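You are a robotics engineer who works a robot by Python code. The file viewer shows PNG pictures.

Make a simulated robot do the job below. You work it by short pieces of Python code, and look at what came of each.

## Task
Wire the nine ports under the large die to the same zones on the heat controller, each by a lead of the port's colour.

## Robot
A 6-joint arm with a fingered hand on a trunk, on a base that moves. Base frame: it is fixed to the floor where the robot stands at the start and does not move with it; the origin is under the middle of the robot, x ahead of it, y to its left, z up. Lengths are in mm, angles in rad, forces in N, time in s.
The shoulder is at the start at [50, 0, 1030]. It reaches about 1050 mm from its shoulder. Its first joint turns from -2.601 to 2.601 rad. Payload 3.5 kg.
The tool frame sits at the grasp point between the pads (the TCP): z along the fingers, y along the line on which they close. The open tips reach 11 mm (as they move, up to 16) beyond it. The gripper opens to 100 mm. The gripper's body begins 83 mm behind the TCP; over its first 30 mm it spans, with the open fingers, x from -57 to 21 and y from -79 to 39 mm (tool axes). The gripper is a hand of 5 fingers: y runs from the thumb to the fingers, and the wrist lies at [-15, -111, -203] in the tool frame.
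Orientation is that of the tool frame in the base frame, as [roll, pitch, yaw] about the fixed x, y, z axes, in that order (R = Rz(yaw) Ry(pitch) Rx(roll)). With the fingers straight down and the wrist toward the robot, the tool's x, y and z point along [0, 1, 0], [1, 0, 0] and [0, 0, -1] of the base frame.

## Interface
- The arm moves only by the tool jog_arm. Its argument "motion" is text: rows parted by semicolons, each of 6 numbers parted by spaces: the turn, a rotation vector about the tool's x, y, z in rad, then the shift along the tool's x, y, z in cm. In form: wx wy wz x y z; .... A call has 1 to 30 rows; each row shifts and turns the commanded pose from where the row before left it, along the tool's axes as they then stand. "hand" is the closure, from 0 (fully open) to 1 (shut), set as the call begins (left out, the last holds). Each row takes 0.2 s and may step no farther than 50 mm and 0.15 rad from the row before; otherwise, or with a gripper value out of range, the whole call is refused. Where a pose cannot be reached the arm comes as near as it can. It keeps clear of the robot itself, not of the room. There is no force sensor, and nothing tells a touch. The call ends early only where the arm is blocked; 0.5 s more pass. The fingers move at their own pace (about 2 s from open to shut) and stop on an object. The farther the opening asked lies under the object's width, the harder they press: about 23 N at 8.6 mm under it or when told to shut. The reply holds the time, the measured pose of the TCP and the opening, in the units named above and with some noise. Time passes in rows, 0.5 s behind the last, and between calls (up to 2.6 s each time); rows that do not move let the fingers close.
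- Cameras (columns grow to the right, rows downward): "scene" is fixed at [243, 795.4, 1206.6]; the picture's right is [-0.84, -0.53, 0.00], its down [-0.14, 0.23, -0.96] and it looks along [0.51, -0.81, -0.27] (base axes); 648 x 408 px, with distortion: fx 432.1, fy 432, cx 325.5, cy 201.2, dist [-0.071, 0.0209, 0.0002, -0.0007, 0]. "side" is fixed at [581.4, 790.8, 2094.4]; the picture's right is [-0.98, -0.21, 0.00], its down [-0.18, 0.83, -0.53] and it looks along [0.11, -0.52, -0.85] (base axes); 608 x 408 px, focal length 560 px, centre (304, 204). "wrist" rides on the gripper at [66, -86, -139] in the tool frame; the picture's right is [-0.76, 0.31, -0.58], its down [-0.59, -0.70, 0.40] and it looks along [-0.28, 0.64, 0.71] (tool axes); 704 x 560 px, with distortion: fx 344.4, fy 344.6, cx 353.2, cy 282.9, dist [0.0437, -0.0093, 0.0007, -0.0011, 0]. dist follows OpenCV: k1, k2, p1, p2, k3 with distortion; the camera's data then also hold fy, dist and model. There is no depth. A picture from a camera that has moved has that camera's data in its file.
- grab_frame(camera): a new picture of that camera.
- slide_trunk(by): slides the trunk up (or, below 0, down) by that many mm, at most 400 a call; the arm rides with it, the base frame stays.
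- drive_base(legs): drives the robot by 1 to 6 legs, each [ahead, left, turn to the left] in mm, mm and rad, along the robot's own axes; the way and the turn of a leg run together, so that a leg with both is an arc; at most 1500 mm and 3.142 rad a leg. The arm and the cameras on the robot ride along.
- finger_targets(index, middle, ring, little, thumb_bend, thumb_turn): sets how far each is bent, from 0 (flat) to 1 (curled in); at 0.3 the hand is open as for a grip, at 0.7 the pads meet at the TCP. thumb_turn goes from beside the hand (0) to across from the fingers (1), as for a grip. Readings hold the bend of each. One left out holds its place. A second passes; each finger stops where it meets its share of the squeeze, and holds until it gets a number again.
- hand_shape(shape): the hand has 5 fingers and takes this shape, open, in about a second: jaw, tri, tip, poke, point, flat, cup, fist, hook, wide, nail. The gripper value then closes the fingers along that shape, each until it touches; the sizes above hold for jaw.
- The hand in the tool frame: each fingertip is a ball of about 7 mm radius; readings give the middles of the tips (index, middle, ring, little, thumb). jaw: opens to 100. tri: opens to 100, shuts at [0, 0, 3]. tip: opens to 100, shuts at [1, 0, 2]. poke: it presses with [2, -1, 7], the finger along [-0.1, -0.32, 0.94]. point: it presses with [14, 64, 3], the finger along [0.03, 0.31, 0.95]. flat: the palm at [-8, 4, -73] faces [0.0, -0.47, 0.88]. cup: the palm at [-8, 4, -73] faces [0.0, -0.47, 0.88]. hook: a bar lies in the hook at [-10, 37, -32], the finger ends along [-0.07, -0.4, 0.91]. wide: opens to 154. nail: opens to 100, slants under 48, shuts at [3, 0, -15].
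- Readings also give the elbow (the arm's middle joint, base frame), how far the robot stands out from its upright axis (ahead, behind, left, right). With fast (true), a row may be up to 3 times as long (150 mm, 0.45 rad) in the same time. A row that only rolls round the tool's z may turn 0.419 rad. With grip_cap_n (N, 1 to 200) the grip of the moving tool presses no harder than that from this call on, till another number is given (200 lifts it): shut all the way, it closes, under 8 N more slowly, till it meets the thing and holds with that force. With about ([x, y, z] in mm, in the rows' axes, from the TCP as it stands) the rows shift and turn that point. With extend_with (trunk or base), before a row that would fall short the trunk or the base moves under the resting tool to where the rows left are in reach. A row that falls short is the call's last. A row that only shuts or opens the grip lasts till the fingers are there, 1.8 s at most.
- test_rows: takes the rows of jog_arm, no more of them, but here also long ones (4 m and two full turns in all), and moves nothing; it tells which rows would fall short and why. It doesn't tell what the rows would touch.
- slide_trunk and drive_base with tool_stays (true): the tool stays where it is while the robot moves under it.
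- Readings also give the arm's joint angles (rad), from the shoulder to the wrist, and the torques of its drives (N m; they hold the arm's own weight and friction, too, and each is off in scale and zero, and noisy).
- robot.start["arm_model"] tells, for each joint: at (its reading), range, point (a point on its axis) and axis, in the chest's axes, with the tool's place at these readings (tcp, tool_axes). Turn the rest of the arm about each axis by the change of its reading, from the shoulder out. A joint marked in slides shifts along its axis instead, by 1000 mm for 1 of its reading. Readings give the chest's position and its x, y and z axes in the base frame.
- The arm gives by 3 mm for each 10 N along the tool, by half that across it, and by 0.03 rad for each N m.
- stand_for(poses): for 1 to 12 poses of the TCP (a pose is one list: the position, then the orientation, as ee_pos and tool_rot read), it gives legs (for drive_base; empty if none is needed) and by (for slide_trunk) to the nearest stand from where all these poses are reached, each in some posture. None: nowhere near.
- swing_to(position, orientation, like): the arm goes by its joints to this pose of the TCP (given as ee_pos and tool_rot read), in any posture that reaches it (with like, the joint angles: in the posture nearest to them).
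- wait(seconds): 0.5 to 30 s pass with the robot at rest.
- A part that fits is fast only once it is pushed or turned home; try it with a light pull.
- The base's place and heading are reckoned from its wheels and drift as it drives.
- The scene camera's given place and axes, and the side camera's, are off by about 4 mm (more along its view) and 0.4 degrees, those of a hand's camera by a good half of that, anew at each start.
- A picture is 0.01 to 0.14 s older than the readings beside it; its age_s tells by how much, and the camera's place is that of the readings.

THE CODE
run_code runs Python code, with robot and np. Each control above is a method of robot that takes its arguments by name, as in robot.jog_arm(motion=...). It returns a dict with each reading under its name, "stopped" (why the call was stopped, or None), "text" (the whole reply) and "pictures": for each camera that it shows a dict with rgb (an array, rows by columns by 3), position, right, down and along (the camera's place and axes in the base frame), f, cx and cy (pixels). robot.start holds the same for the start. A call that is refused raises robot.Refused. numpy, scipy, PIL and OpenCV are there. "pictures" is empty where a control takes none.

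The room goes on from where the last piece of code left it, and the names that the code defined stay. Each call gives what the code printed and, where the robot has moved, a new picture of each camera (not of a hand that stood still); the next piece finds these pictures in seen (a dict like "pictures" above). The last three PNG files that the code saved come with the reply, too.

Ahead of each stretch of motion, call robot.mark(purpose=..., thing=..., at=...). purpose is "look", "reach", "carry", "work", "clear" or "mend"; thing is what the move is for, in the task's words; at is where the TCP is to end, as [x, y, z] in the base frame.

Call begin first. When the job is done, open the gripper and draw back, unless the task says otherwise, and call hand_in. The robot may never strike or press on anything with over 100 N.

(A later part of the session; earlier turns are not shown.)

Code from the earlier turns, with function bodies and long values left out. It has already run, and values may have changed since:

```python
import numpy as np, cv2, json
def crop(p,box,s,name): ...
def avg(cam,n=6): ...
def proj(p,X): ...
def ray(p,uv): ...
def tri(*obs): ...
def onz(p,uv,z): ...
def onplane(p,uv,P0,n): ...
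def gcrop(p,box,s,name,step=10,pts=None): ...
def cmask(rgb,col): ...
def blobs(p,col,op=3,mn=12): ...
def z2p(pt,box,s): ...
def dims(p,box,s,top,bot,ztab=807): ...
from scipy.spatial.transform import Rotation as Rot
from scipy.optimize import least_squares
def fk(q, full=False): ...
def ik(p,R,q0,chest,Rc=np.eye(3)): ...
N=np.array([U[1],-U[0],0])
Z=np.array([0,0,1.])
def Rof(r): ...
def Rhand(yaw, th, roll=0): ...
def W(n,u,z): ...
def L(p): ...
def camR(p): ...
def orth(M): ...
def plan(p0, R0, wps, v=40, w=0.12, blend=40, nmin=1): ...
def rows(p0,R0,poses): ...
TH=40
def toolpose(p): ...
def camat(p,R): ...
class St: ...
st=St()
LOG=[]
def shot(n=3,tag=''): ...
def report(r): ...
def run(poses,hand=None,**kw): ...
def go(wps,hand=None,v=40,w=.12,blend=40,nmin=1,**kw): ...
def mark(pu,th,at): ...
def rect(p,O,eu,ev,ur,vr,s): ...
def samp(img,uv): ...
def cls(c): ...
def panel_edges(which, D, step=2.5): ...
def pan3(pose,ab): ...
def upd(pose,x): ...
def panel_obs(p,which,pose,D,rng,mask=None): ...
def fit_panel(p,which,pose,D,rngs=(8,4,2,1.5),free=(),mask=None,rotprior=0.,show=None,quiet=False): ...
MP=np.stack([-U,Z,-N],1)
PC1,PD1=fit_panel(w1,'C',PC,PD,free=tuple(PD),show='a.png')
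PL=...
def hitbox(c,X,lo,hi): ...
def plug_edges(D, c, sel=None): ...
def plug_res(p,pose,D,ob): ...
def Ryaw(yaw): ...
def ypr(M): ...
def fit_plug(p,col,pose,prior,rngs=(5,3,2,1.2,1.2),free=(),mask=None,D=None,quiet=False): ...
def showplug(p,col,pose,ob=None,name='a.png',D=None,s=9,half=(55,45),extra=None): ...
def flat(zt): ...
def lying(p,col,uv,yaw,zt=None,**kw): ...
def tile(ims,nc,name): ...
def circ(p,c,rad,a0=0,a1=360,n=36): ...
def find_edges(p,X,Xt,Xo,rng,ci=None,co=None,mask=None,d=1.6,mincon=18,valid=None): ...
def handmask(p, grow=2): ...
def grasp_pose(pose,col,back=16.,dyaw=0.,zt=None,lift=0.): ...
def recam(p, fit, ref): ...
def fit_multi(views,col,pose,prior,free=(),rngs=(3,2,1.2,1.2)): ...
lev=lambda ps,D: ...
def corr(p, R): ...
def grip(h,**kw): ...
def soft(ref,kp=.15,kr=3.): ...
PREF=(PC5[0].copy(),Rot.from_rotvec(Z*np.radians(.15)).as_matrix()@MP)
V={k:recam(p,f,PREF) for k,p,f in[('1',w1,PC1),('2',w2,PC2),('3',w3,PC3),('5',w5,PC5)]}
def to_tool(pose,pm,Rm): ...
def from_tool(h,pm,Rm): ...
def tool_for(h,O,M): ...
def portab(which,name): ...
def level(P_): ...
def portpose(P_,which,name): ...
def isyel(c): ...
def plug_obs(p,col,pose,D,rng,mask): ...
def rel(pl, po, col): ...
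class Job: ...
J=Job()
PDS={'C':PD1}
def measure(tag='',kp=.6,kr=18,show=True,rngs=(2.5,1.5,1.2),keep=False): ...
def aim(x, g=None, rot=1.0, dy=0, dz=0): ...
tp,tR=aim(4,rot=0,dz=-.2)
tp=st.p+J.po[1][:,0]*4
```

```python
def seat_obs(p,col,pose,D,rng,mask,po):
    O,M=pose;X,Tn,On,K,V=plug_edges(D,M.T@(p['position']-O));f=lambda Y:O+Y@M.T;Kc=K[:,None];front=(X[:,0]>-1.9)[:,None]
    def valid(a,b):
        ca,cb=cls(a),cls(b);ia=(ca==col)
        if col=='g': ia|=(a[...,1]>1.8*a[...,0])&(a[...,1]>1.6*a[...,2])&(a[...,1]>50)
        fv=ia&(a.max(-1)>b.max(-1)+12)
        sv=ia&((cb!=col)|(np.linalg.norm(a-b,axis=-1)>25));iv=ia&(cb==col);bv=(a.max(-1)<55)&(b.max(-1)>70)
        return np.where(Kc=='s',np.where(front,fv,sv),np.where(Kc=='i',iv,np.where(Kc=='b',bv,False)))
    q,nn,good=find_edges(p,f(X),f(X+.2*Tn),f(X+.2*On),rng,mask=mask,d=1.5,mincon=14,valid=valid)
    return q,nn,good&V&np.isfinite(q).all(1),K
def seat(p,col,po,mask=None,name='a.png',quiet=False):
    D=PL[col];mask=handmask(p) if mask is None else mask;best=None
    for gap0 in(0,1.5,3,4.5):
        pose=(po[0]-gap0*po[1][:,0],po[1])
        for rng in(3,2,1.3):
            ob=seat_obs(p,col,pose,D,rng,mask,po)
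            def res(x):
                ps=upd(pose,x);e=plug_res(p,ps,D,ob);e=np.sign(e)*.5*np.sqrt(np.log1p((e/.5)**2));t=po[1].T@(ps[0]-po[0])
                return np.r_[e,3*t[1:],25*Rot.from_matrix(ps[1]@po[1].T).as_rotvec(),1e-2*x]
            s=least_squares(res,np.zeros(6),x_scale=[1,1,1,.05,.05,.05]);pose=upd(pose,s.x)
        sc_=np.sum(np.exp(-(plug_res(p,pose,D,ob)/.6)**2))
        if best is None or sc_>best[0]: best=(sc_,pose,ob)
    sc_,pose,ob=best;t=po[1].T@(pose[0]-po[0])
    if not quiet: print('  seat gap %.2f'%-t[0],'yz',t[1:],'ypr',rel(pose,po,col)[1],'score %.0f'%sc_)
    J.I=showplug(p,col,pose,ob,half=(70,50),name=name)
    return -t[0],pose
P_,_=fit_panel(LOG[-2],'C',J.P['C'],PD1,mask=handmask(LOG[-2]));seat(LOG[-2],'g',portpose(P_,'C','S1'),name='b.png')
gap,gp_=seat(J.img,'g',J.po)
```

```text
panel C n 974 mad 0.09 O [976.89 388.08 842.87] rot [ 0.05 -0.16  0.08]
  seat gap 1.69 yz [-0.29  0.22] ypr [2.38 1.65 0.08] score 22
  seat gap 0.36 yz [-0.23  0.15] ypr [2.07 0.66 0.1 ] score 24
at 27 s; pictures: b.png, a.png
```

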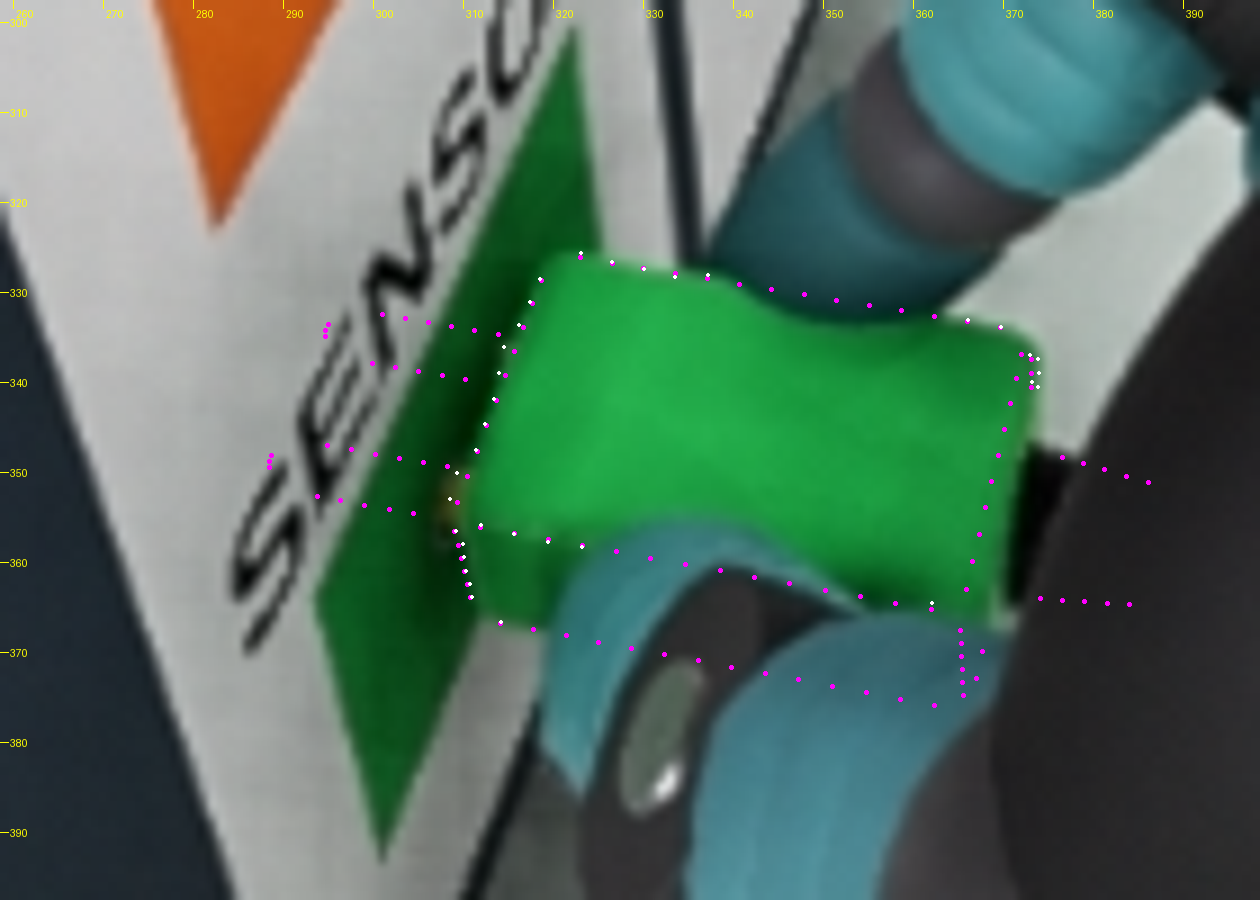

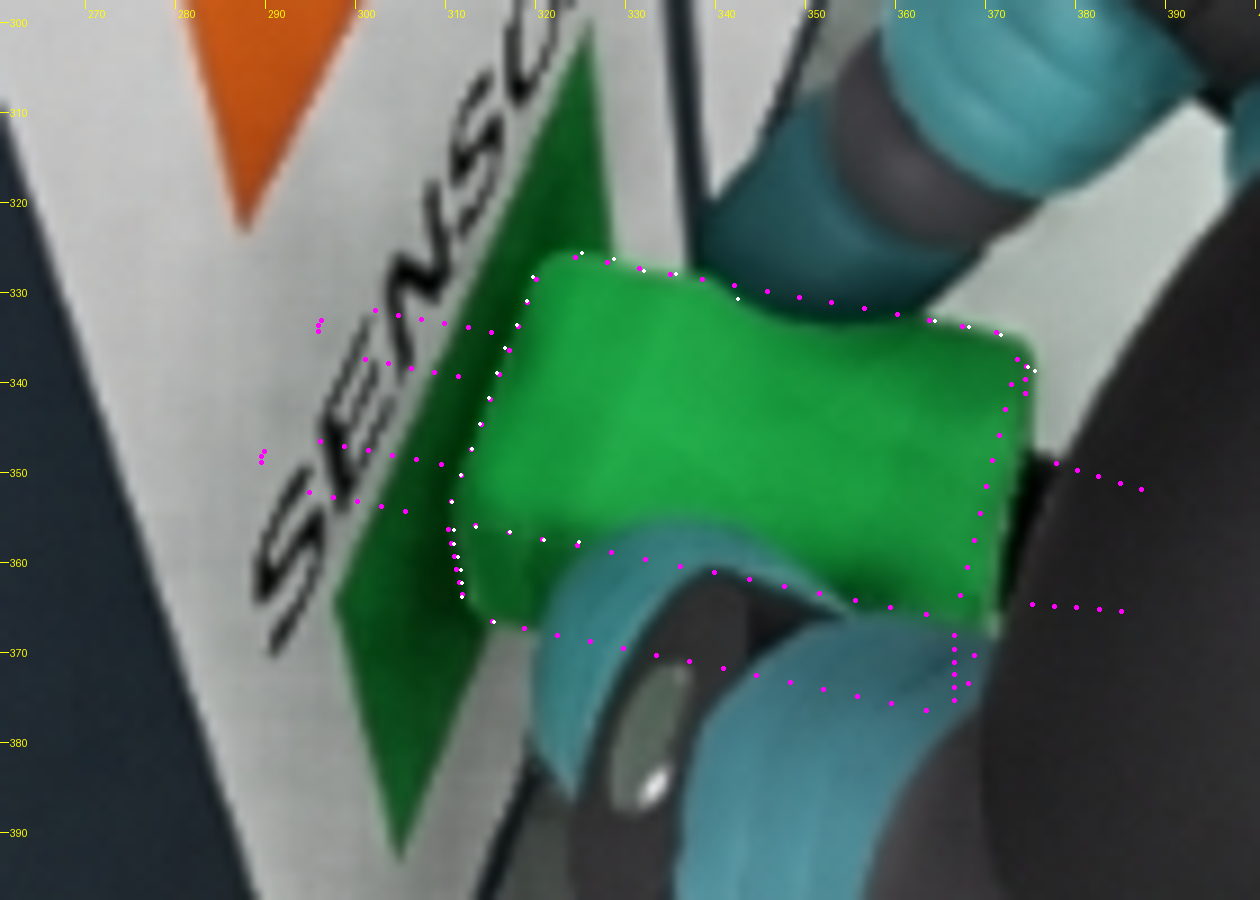

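```python
def look_seat(name='a.png'):
    p=shot(1,'seat');m=handmask(p);P_,_=fit_panel(p,J.which,J.P[J.which],PDS[J.which],rngs=(6,3,2,1.5),mask=m,quiet=True);J.P[J.which]=P_
    J.po=portpose(P_,J.which,J.port);J.img=p;gap,pose=seat(p,J.col,J.po,m,name);J.gap=gap;J.g=pose
    pm,Rm=toolpose(p);print('  hand depth %.2f'%((pm-J.po[0])@J.po[1][:,0]),'torques',st.r['joint torques']);return gap
tp=st.p+J.po[1][:,0]*2.5
mark('work','green plug into controller ZONE 1 SENSOR',tp)
go([(tp,st.R)],v=2.5)
look_seat()
```

```text
t 27.9 stop None meas [963.54 389.86 848.27] meas-cmd [-5.52  2.54  5.24] rot(deg) [ 0.27 -0.29 -0.34] w 16.0 tips [0.8, 16.8, 3.3] [-3.2, -11.9, 1.3]
  seat gap -0.01 yz [-0.15  0.08] ypr [ 0.95 -0.07 -0.14] score 24
  hand depth -14.46 torques [3.0, 34.9, -1.47, 13.25, -1.95, 1.52, 0.02]
at 28 s; pictures: scene, wrist, side, a.png
```

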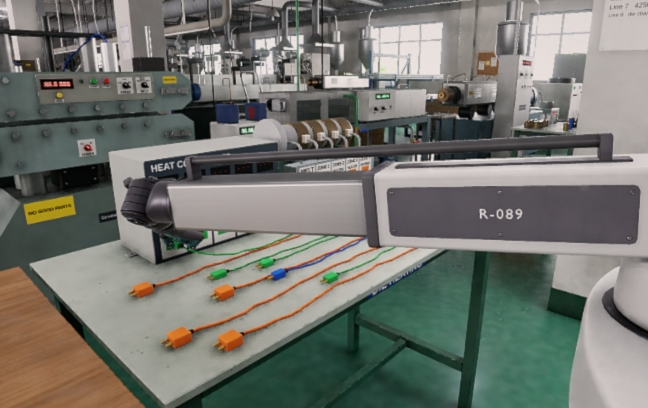

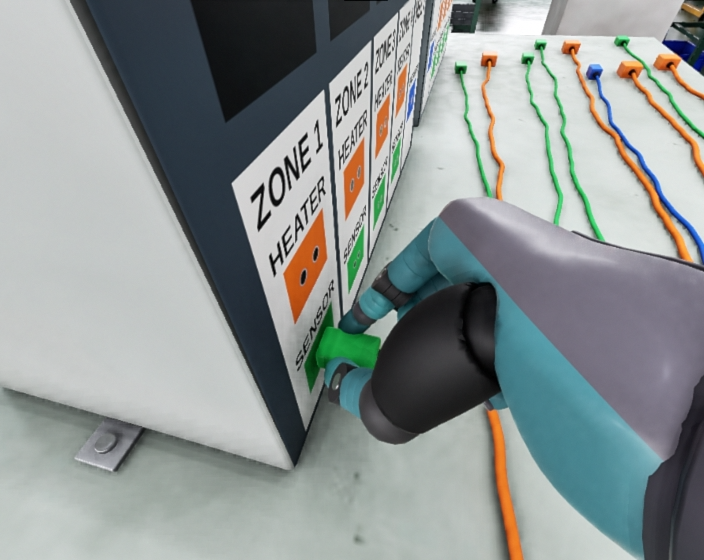

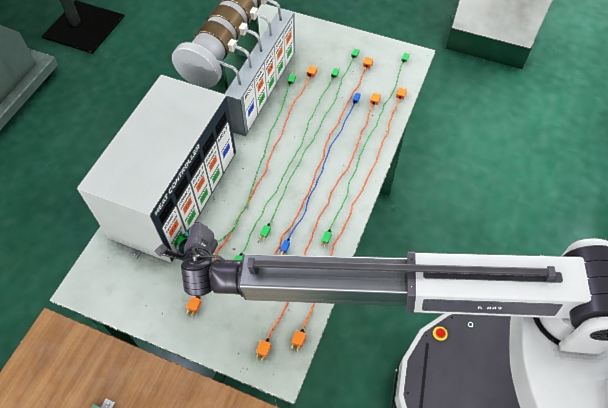

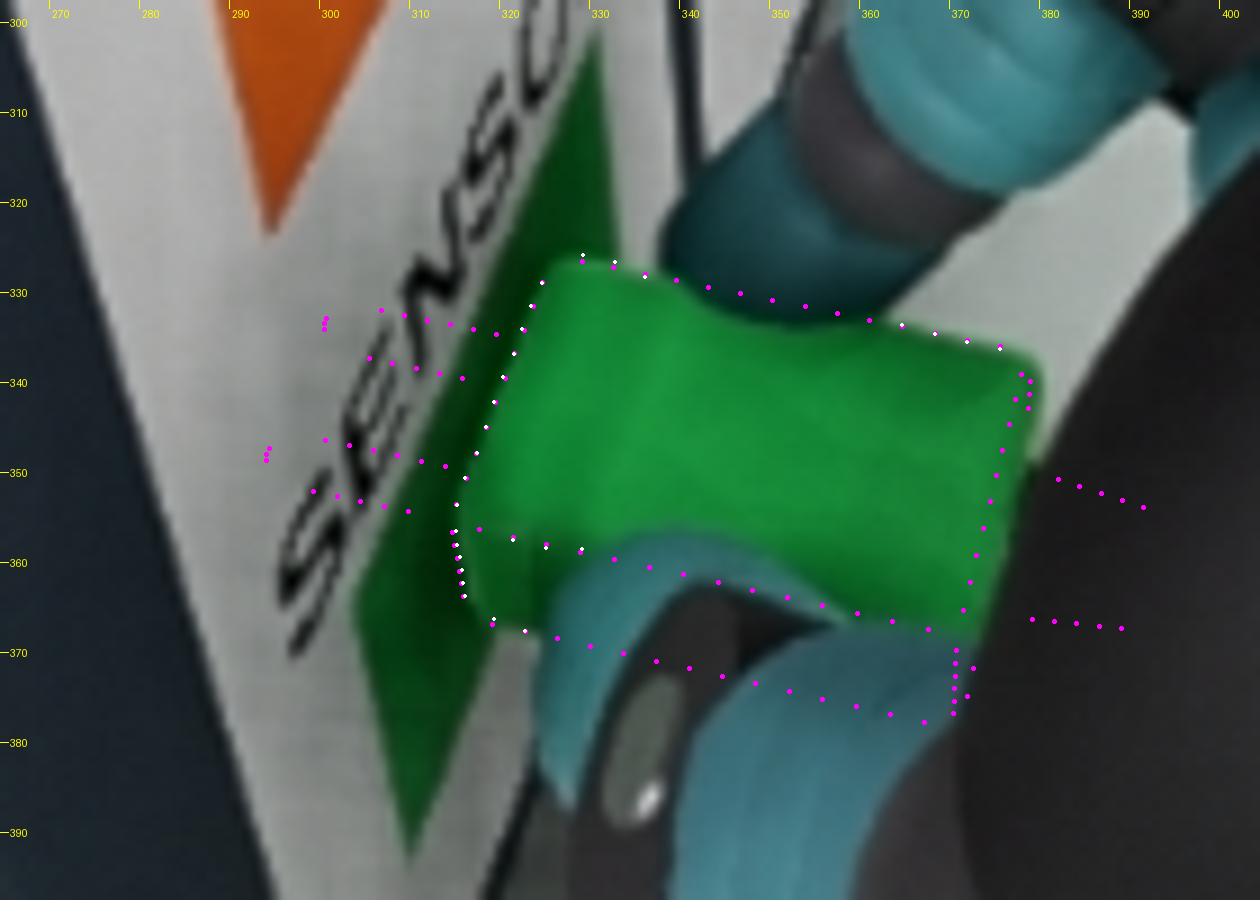

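```python
tp=st.p-J.po[1][:,0]*9.5
mark('work','light pull on the green plug in controller ZONE 1 SENSOR',tp)
go([(tp,st.R)],v=4)
look_seat()
```

```text
t 28.9 stop None meas [959.61 391.4  848.18] meas-cmd [0.04 4.11 5.19] rot(deg) [ 0.08 -0.49  0.  ] w 15.6 tips [0.5, 15.5, 3.0] [-1.3, -12.5, 2.4]
  seat gap 0.17 yz [-0.14  0.1 ] ypr [ 0.49 -0.17  0.17] score 23
  hand depth -16.97 torques [1.93, 27.05, -1.62, -8.09, -1.0, -0.88, -0.28]
at 29 s; pictures: scene, wrist, side, a.png
```

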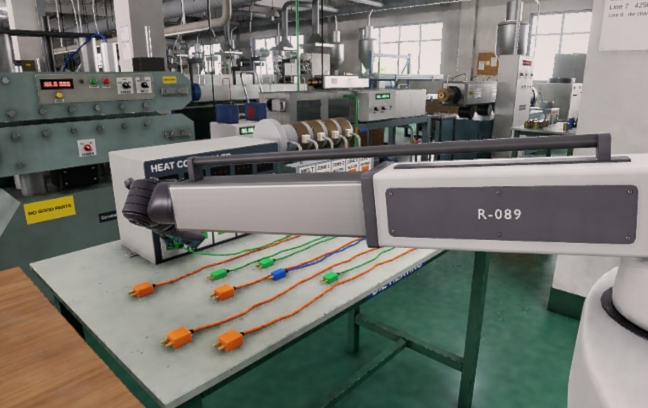

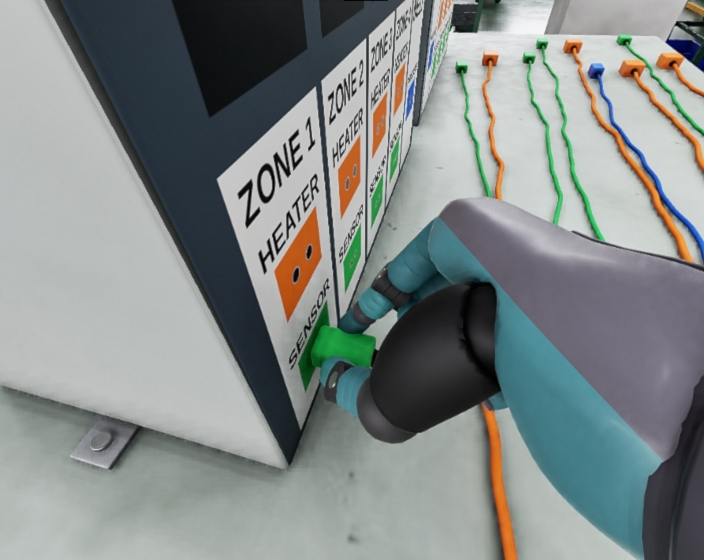

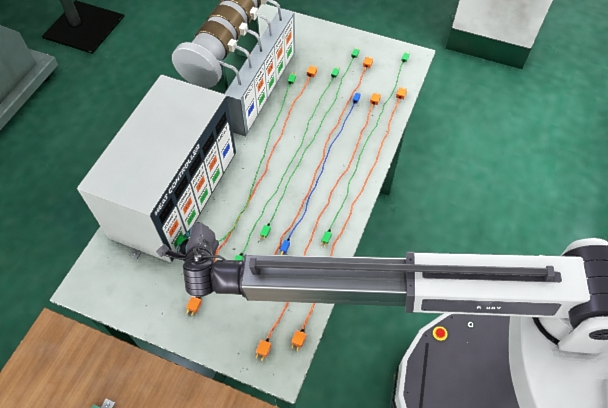

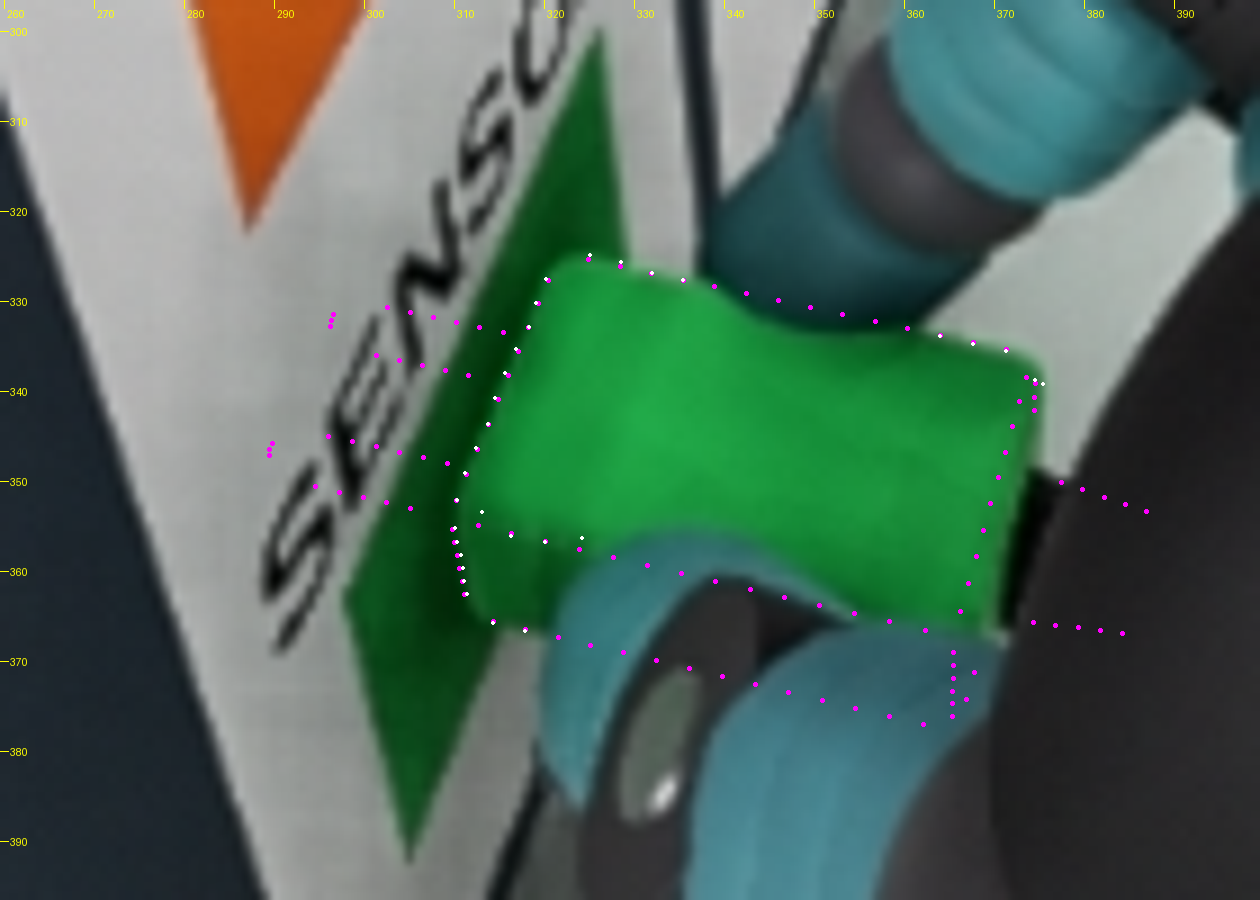

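```python
def release(h=0.66):
    mark('clear',J.name,st.pm)
    r=robot.jog_arm(motion='0 0 0 0 0 0',hand=h);report(r)
J.name='green plug in controller ZONE 1 SENSOR'
g2,_,_=lying(V['1'],'g',(261,469.5),90,zt=PREF[0][2]-40)
def hover_pose(pose,col,dyaw=-1,h=26):
    gp,gR=grasp_pose(pose,col,dyaw=dyaw);return gp+h*Z-8*pose[1][:,0],gR
ZT=803.8
hp,hR=hover_pose(g2,'g');print(L(hp))
release()
mark('reach','plug of the second green lead',hp)
up=st.p-28*N+32*Z
go([(up,st.R),(W(860,372,885),Rhand(50,TH)),(hp+14*Z,hR),(hp,hR)],v=30,w=.13,blend=20)
def see_lying(col,guess,tag='',which=None,name='a.png'):
    global ZT
    which=which or J.which;p=shot(1,tag);m=handmask(p)
    P_,_=fit_panel(p,which,J.P[which],PDS[which],rngs=(8,4,2,1.5),mask=m,rotprior=30);J.P[which]=P_
    ZT=(P_[0][2]-40)+(P_[1][2,0]*((guess[0]-P_[0])@P_[1][:,0])+P_[1][2,2]*((guess[0]-P_[0])@P_[1][:,2]))
    g,_,ob=fit_plug(p,col,guess,flat(ZT),mask=m,rngs=(8,5,3,2,1.2));showplug(p,col,g,ob,name=name,half=(70,50));J.img=p;print('  table %.2f'%ZT);return g
g2=see_lying('g',g2,'hover g2L')
```

```text
plug g n 116 mad 0.17 front [822.74 386.7  809.9 ] ypr [89.66  0.   -0.  ]
[822.54 360.01 839.88]
t 30.6 stop None meas [959.46 389.14 844.88] meas-cmd [-0.11  1.84  1.89] rot(deg) [ 0.1  -0.37 -0.01] w 31.5 tips [0.0, 23.9, 4.3] [0.4, -24.3, 2.9]
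t 34.4 stop None meas [823.31 360.93 841.59] meas-cmd [0.77 0.92 1.71] rot(deg) [ 0.43 -0.14  0.26] w 31.3 tips [0.0, 23.9, 4.3] [0.4, -24.3, 2.9]
panel C n 659 mad 0.12 O [976.46 387.59 843.18] rot [0.09 0.24 0.24]
plug g n 69 mad 0.20 front [822.25 385.45 809.2 ] ypr [89.51  0.    0.  ]
  table 803.82
at 34 s; pictures: scene, wrist, side, a.png
```

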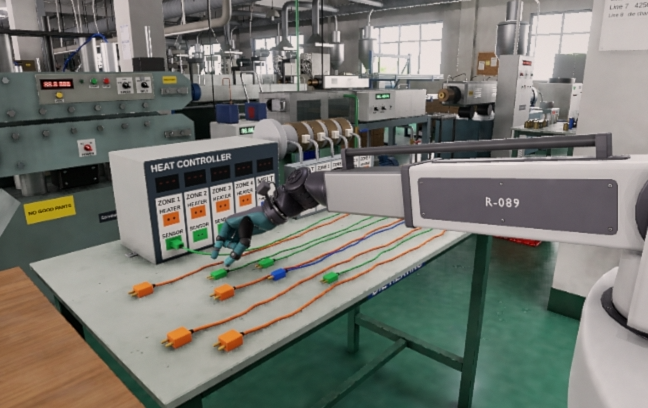

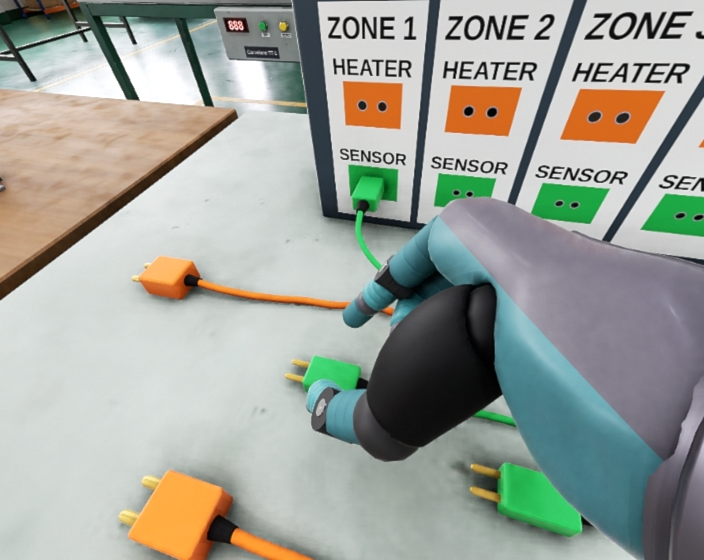

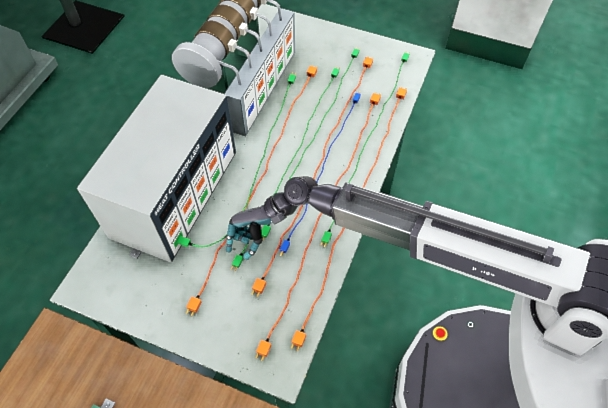

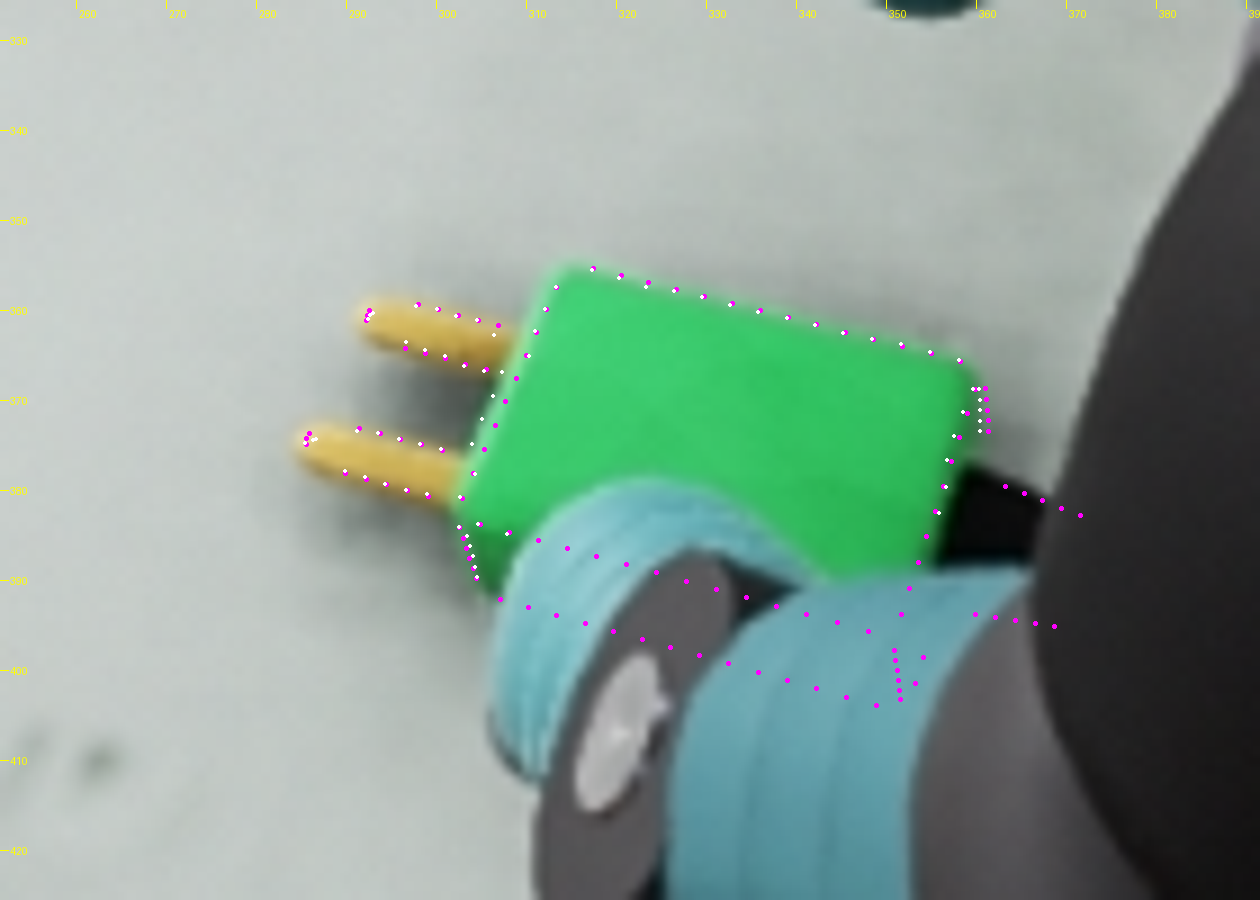

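```python
LIFT={'g':-3.1,'o':-1.6,'b':-1.9}
def pick(col,g,thing,back=16.,dyaw=-1,name='a.png'):
    J.col=col;gp,gR=grasp_pose(g,col,back=back,dyaw=dyaw,lift=LIFT[col]);cp,cR=corr(gp,gR)
    mark('reach',thing,gp)
    go([(cp+12*Z,cR),(cp,cR)],v=11,blend=8)
    r=robot.jog_arm(motion=';'.join(['0 0 0 0 0 0']*3),hand=1.0);report(r)
    g1_=see_lying(col,g,'closed',name=name);pm,Rm=toolpose(J.img);J.H=to_tool(g1_,pm,Rm)
    print('  tips above table',[round(float((pm+Rm@np.array(r['fingertips'][t]))[2]-ZT),1) for t in(0,4)],'plug centre in tool',J.H[0]-16*J.H[1][:,0],'yaw in hand',round(ypr(g1_[1])[0]-ypr(Rm@Rhand(0,TH).T@Ryaw(0))[0],1))
    gf,_,_=fit_plug(J.img,col,g1_,soft(g1_,.05,1),mask=handmask(J.img),rngs=(2,1.5,1.2),quiet=True);print('  free fit vs flat',*rel(gf,g1_,col))
    return g1_
g2=pick('g',g2,'plug of the second green lead')
```

```text
t 35.6 stop None meas [821.72 367.81 812.35] meas-cmd [0.45 1.95 3.26] rot(deg) [ 0.16 -0.22  0.05] w 31.6 tips [0.0, 23.9, 4.3] [0.8, -25.4, 3.4]
t 37.7 stop None meas [821.86 367.64 811.95] meas-cmd [0.59 1.79 2.86] rot(deg) [ 0.13 -0.23  0.04] w 12.7 tips [1.3, 13.0, 2.8] [0.9, -16.3, 3.0]
panel C n 668 mad 0.16 O [977.01 388.08 843.44] rot [0.14 0.37 0.14]
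plug g n 70 mad 0.24 front [819.78 385.67 809.81] ypr [90.63 -0.    0.  ]
  table 804.43
  tips above table [6.2, 5.8] plug centre in tool [ 0.15 -1.97  2.9 ] yaw in hand 2.3
  free fit vs flat [13.27 -0.41 -0.81] [ 0.68 -0.96  0.76]
at 38 s; pictures: scene, wrist, side, a.png
```

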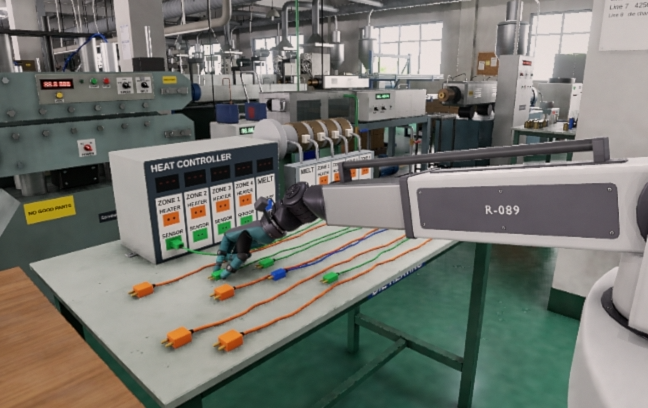

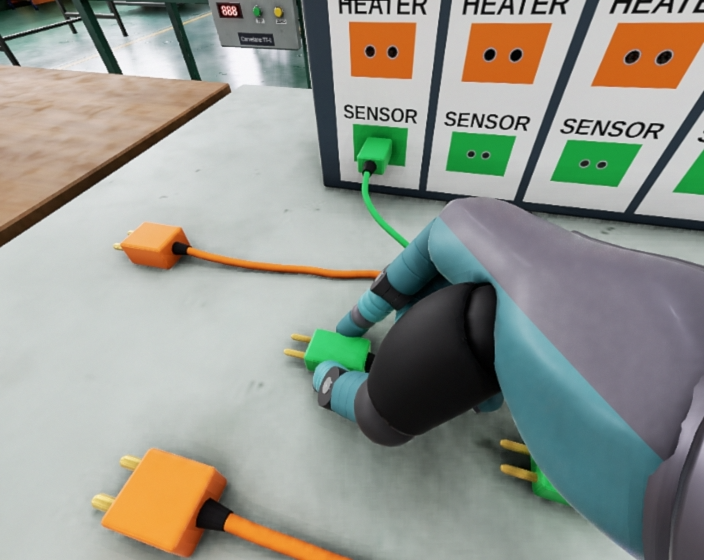

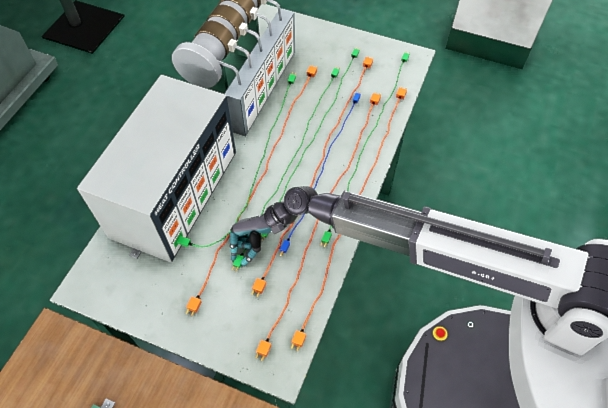

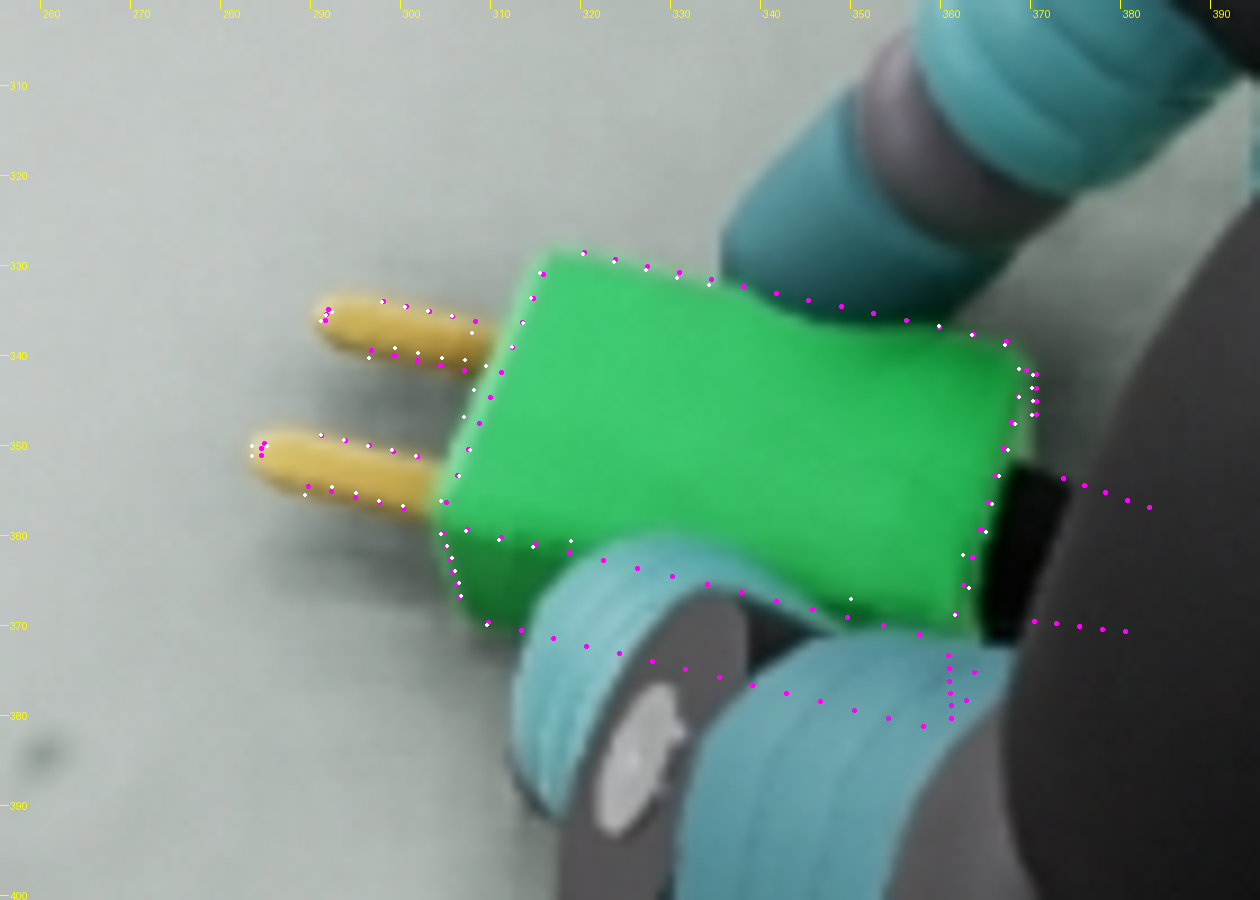

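```python
PI={'C':(W(977.6,389.2,844.1),Rot.from_rotvec(Z*np.radians(.15)).as_matrix()@MP)};OFF=W(.3,2.3,2.8)
LONG={'S':'SENSOR','H':'HEATER'}
def pname(which,port): return ('controller ' if which=='C' else 'die ')+('MELT' if port=='M' else 'ZONE %s %s'%(port[1],LONG[port[0]]))
CN={'g':'green','o':'orange','b':'blue'}
def carry(which,port,via,stand=6.,v=30):
    J.which,J.port=which,port;J.name=CN[J.col]+' plug in '+pname(which,port);J.P[which]=PI[which]
    po=portpose(PI[which],which,port);tp,tR=tool_for(J.H,po[0]-po[1][:,0]*(PL[J.col]['pl']+stand),po[1])
    mark('carry',CN[J.col]+' plug to '+pname(which,port),tp);tp=tp-OFF
    go(via(tp,tR)+[(tp,tR)],v=v,w=.13,blend=25)
    return measure()
carry('C','S2',lambda tp,tR:[(st.p+35*Z+5*N,st.R),(tp-28*N+14*Z,Rhand(12,TH))])
```

```text
t 41.3 stop None meas [941.24 317.31 845.4 ] meas-cmd [0.69 2.39 1.96] rot(deg) [ 0.1  -0.34  0.17] w 11.8 tips [1.3, 13.0, 2.8] [1.9, -17.0, 3.0]
panel C n 1175 mad 0.11 O [978.39 388.58 843.84] rot [ 0.13 -0.12  0.2 ]
  tip [-5.66  1.15  0.94] ypr [-0.67 -1.73  0.38] | free [-5.81  1.4   1.65] [-0.93 -3.75  2.02] | carried [-6.53  0.83 -0.13] n 69
at 42 s; pictures: scene, wrist, side, a.png
```

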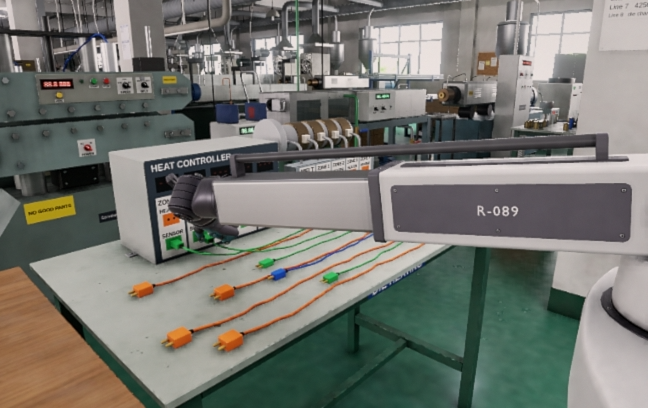

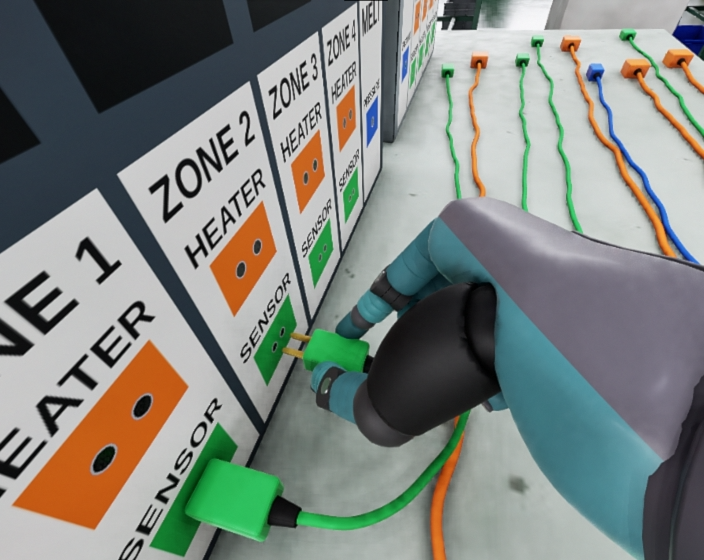

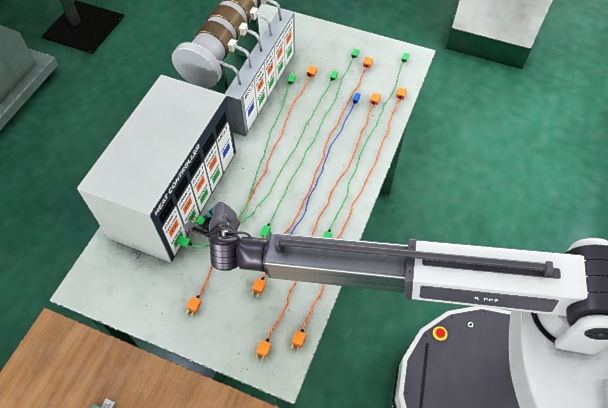

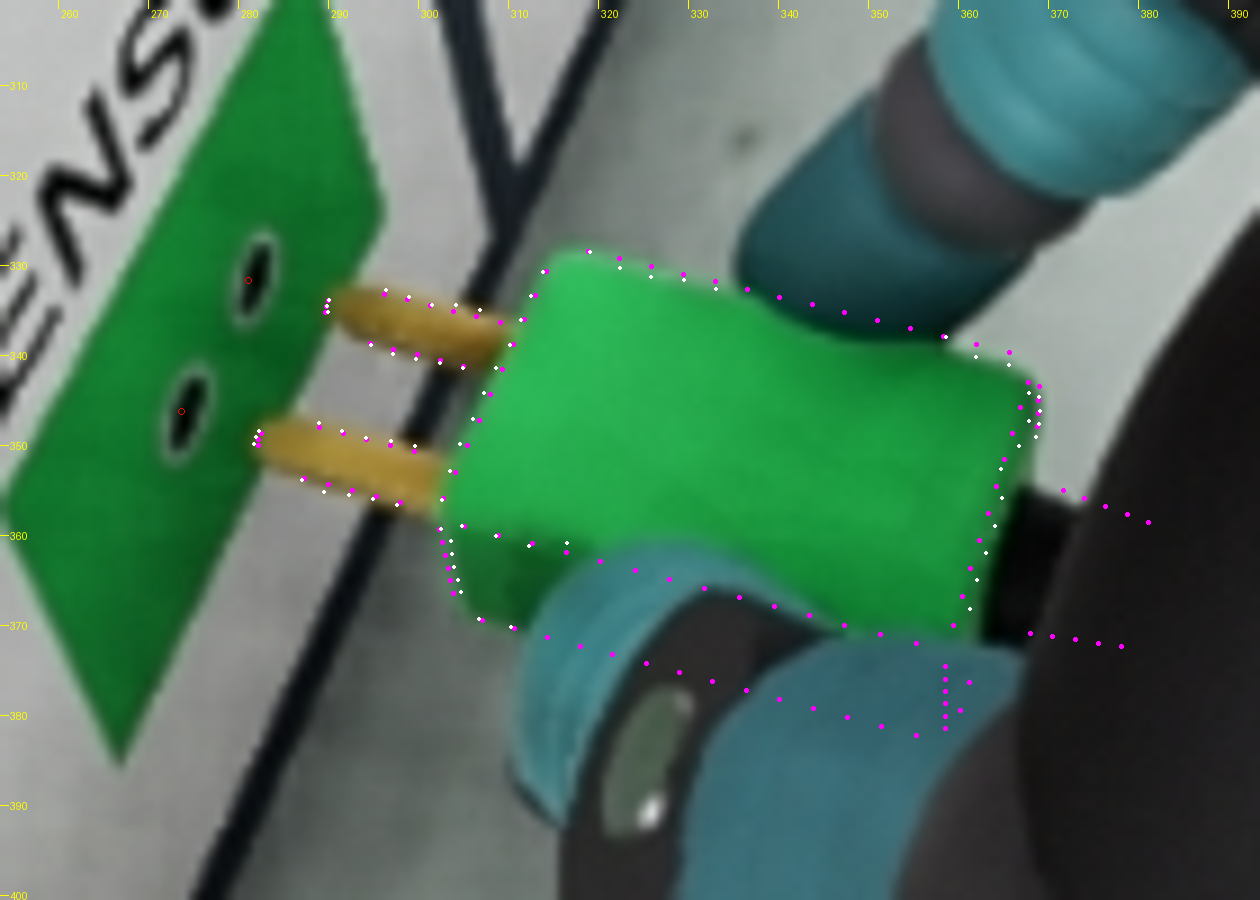

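```python
def start(depth=4.5,rot=.7,dy=0,dz=0):
    a,R=aim(min(-2.,J.t[0]+2.5),rot=rot,dy=dy,dz=dz);b,_=aim(depth,rot=rot,dy=dy,dz=dz)
    mark('work',J.name,b+st.pm-st.p)
    n=max(2,int(np.ceil(np.linalg.norm(b-a)/3)));run([(a,R)]+[(a+(b-a)*(i+1)/n,R) for i in range(n)])
    print(st.r['joint torques']);return measure()
start()
```

```text
t 42.8 stop None meas [949.76 315.52 846.03] meas-cmd [-0.99  1.96  2.83] rot(deg) [ 0.17 -0.09  0.21] w 14.7 tips [1.3, 13.0, 2.8] [1.2, -15.2, 2.6]
[0.49, 31.99, -1.9, -3.22, -1.17, 0.11, -0.18]
panel C n 1125 mad 0.10 O [978.31 387.85 843.7 ] rot [ 0.17 -0.12  0.16]
  tip [ 2.3  -0.05  0.39] ypr [ 0.07 -0.64  0.04] | free [1.67 2.52 5.03] [ 2.71 -6.05  1.61] | carried [ 2.12 -0.01 -0.22] n 66
at 43 s; pictures: scene, wrist, side, a.png
```

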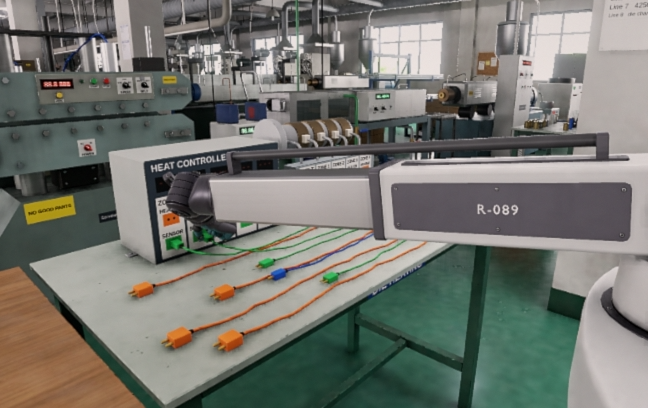

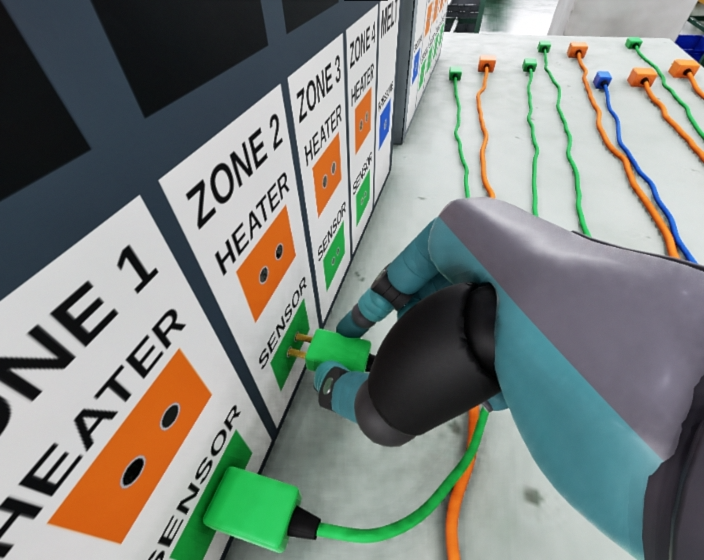

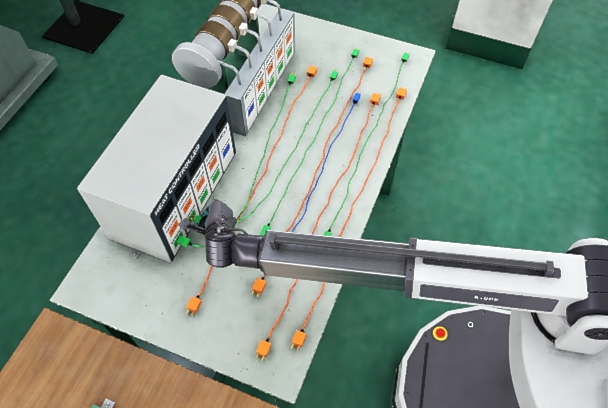

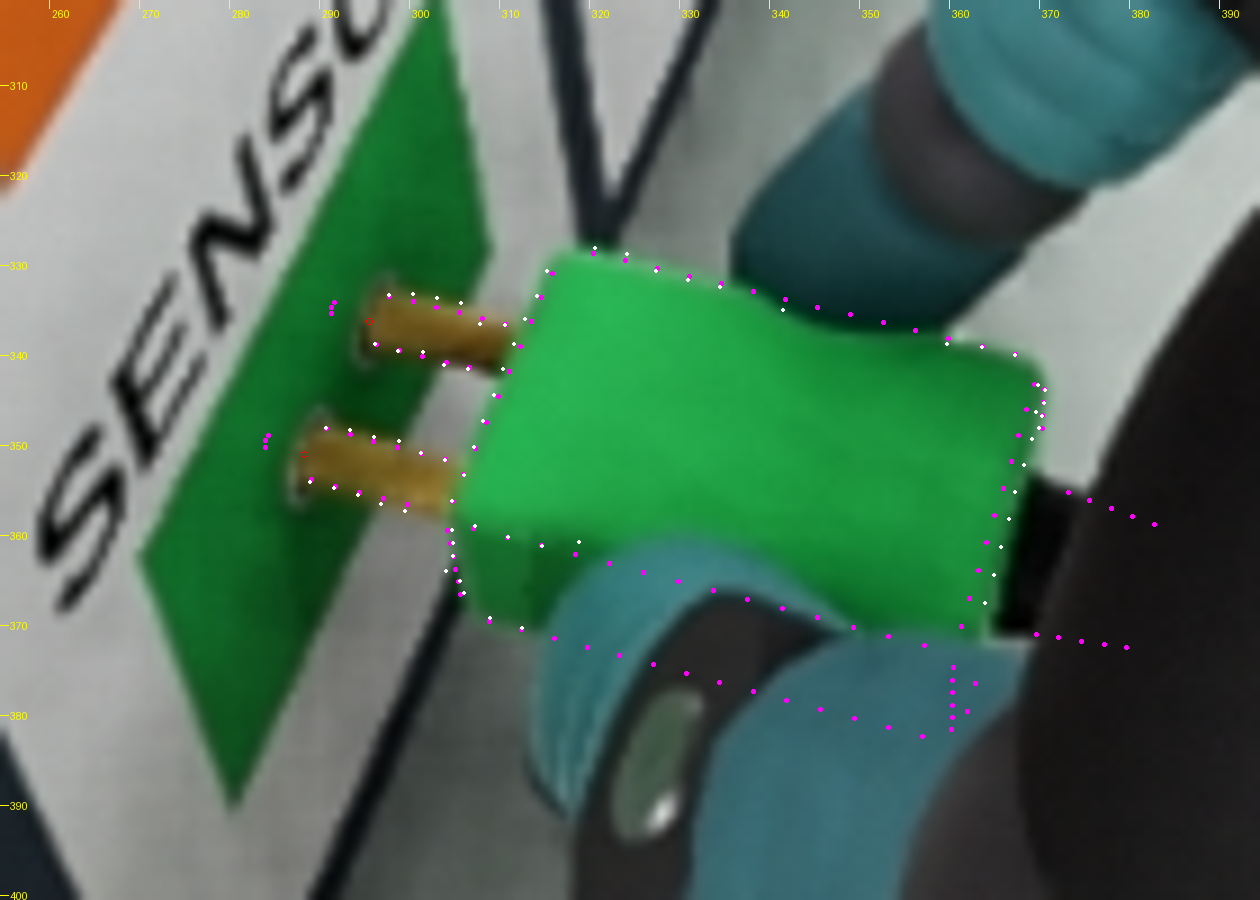

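```python
def press(over=8.,name='b.png'):
    d=PL[J.col]['pl']-J.t[0]+over;tp=st.p+J.po[1][:,0]*d;mark('work',J.name,st.pm+J.po[1][:,0]*(d-over))
    go([(tp,st.R)],v=4);J.over=over;return look_seat(name)
def pull(d=None,name='a.png'):
    d=d or J.over+1;tp=st.p-J.po[1][:,0]*d;mark('work','light pull on the '+J.name,st.pm-J.po[1][:,0]*3)
    go([(tp,st.R)],v=4.5);return look_seat(name)
if press()<0.45: pull()
```

```text
t 44.6 stop None meas [963.84 315.54 847.42] meas-cmd [-5.51  1.93  4.17] rot(deg) [ 0.15 -0.01  0.01] w 10.8 tips [1.3, 11.2, 2.9] [-2.1, -13.2, 0.8]
  seat gap 0.91 yz [-0.22  0.12] ypr [2.59 1.33 0.05] score 17
  hand depth -12.89 torques [1.24, 34.19, -1.69, 9.31, -1.48, 1.18, 0.0]
at 45 s; pictures: scene, wrist, side, b.png
```

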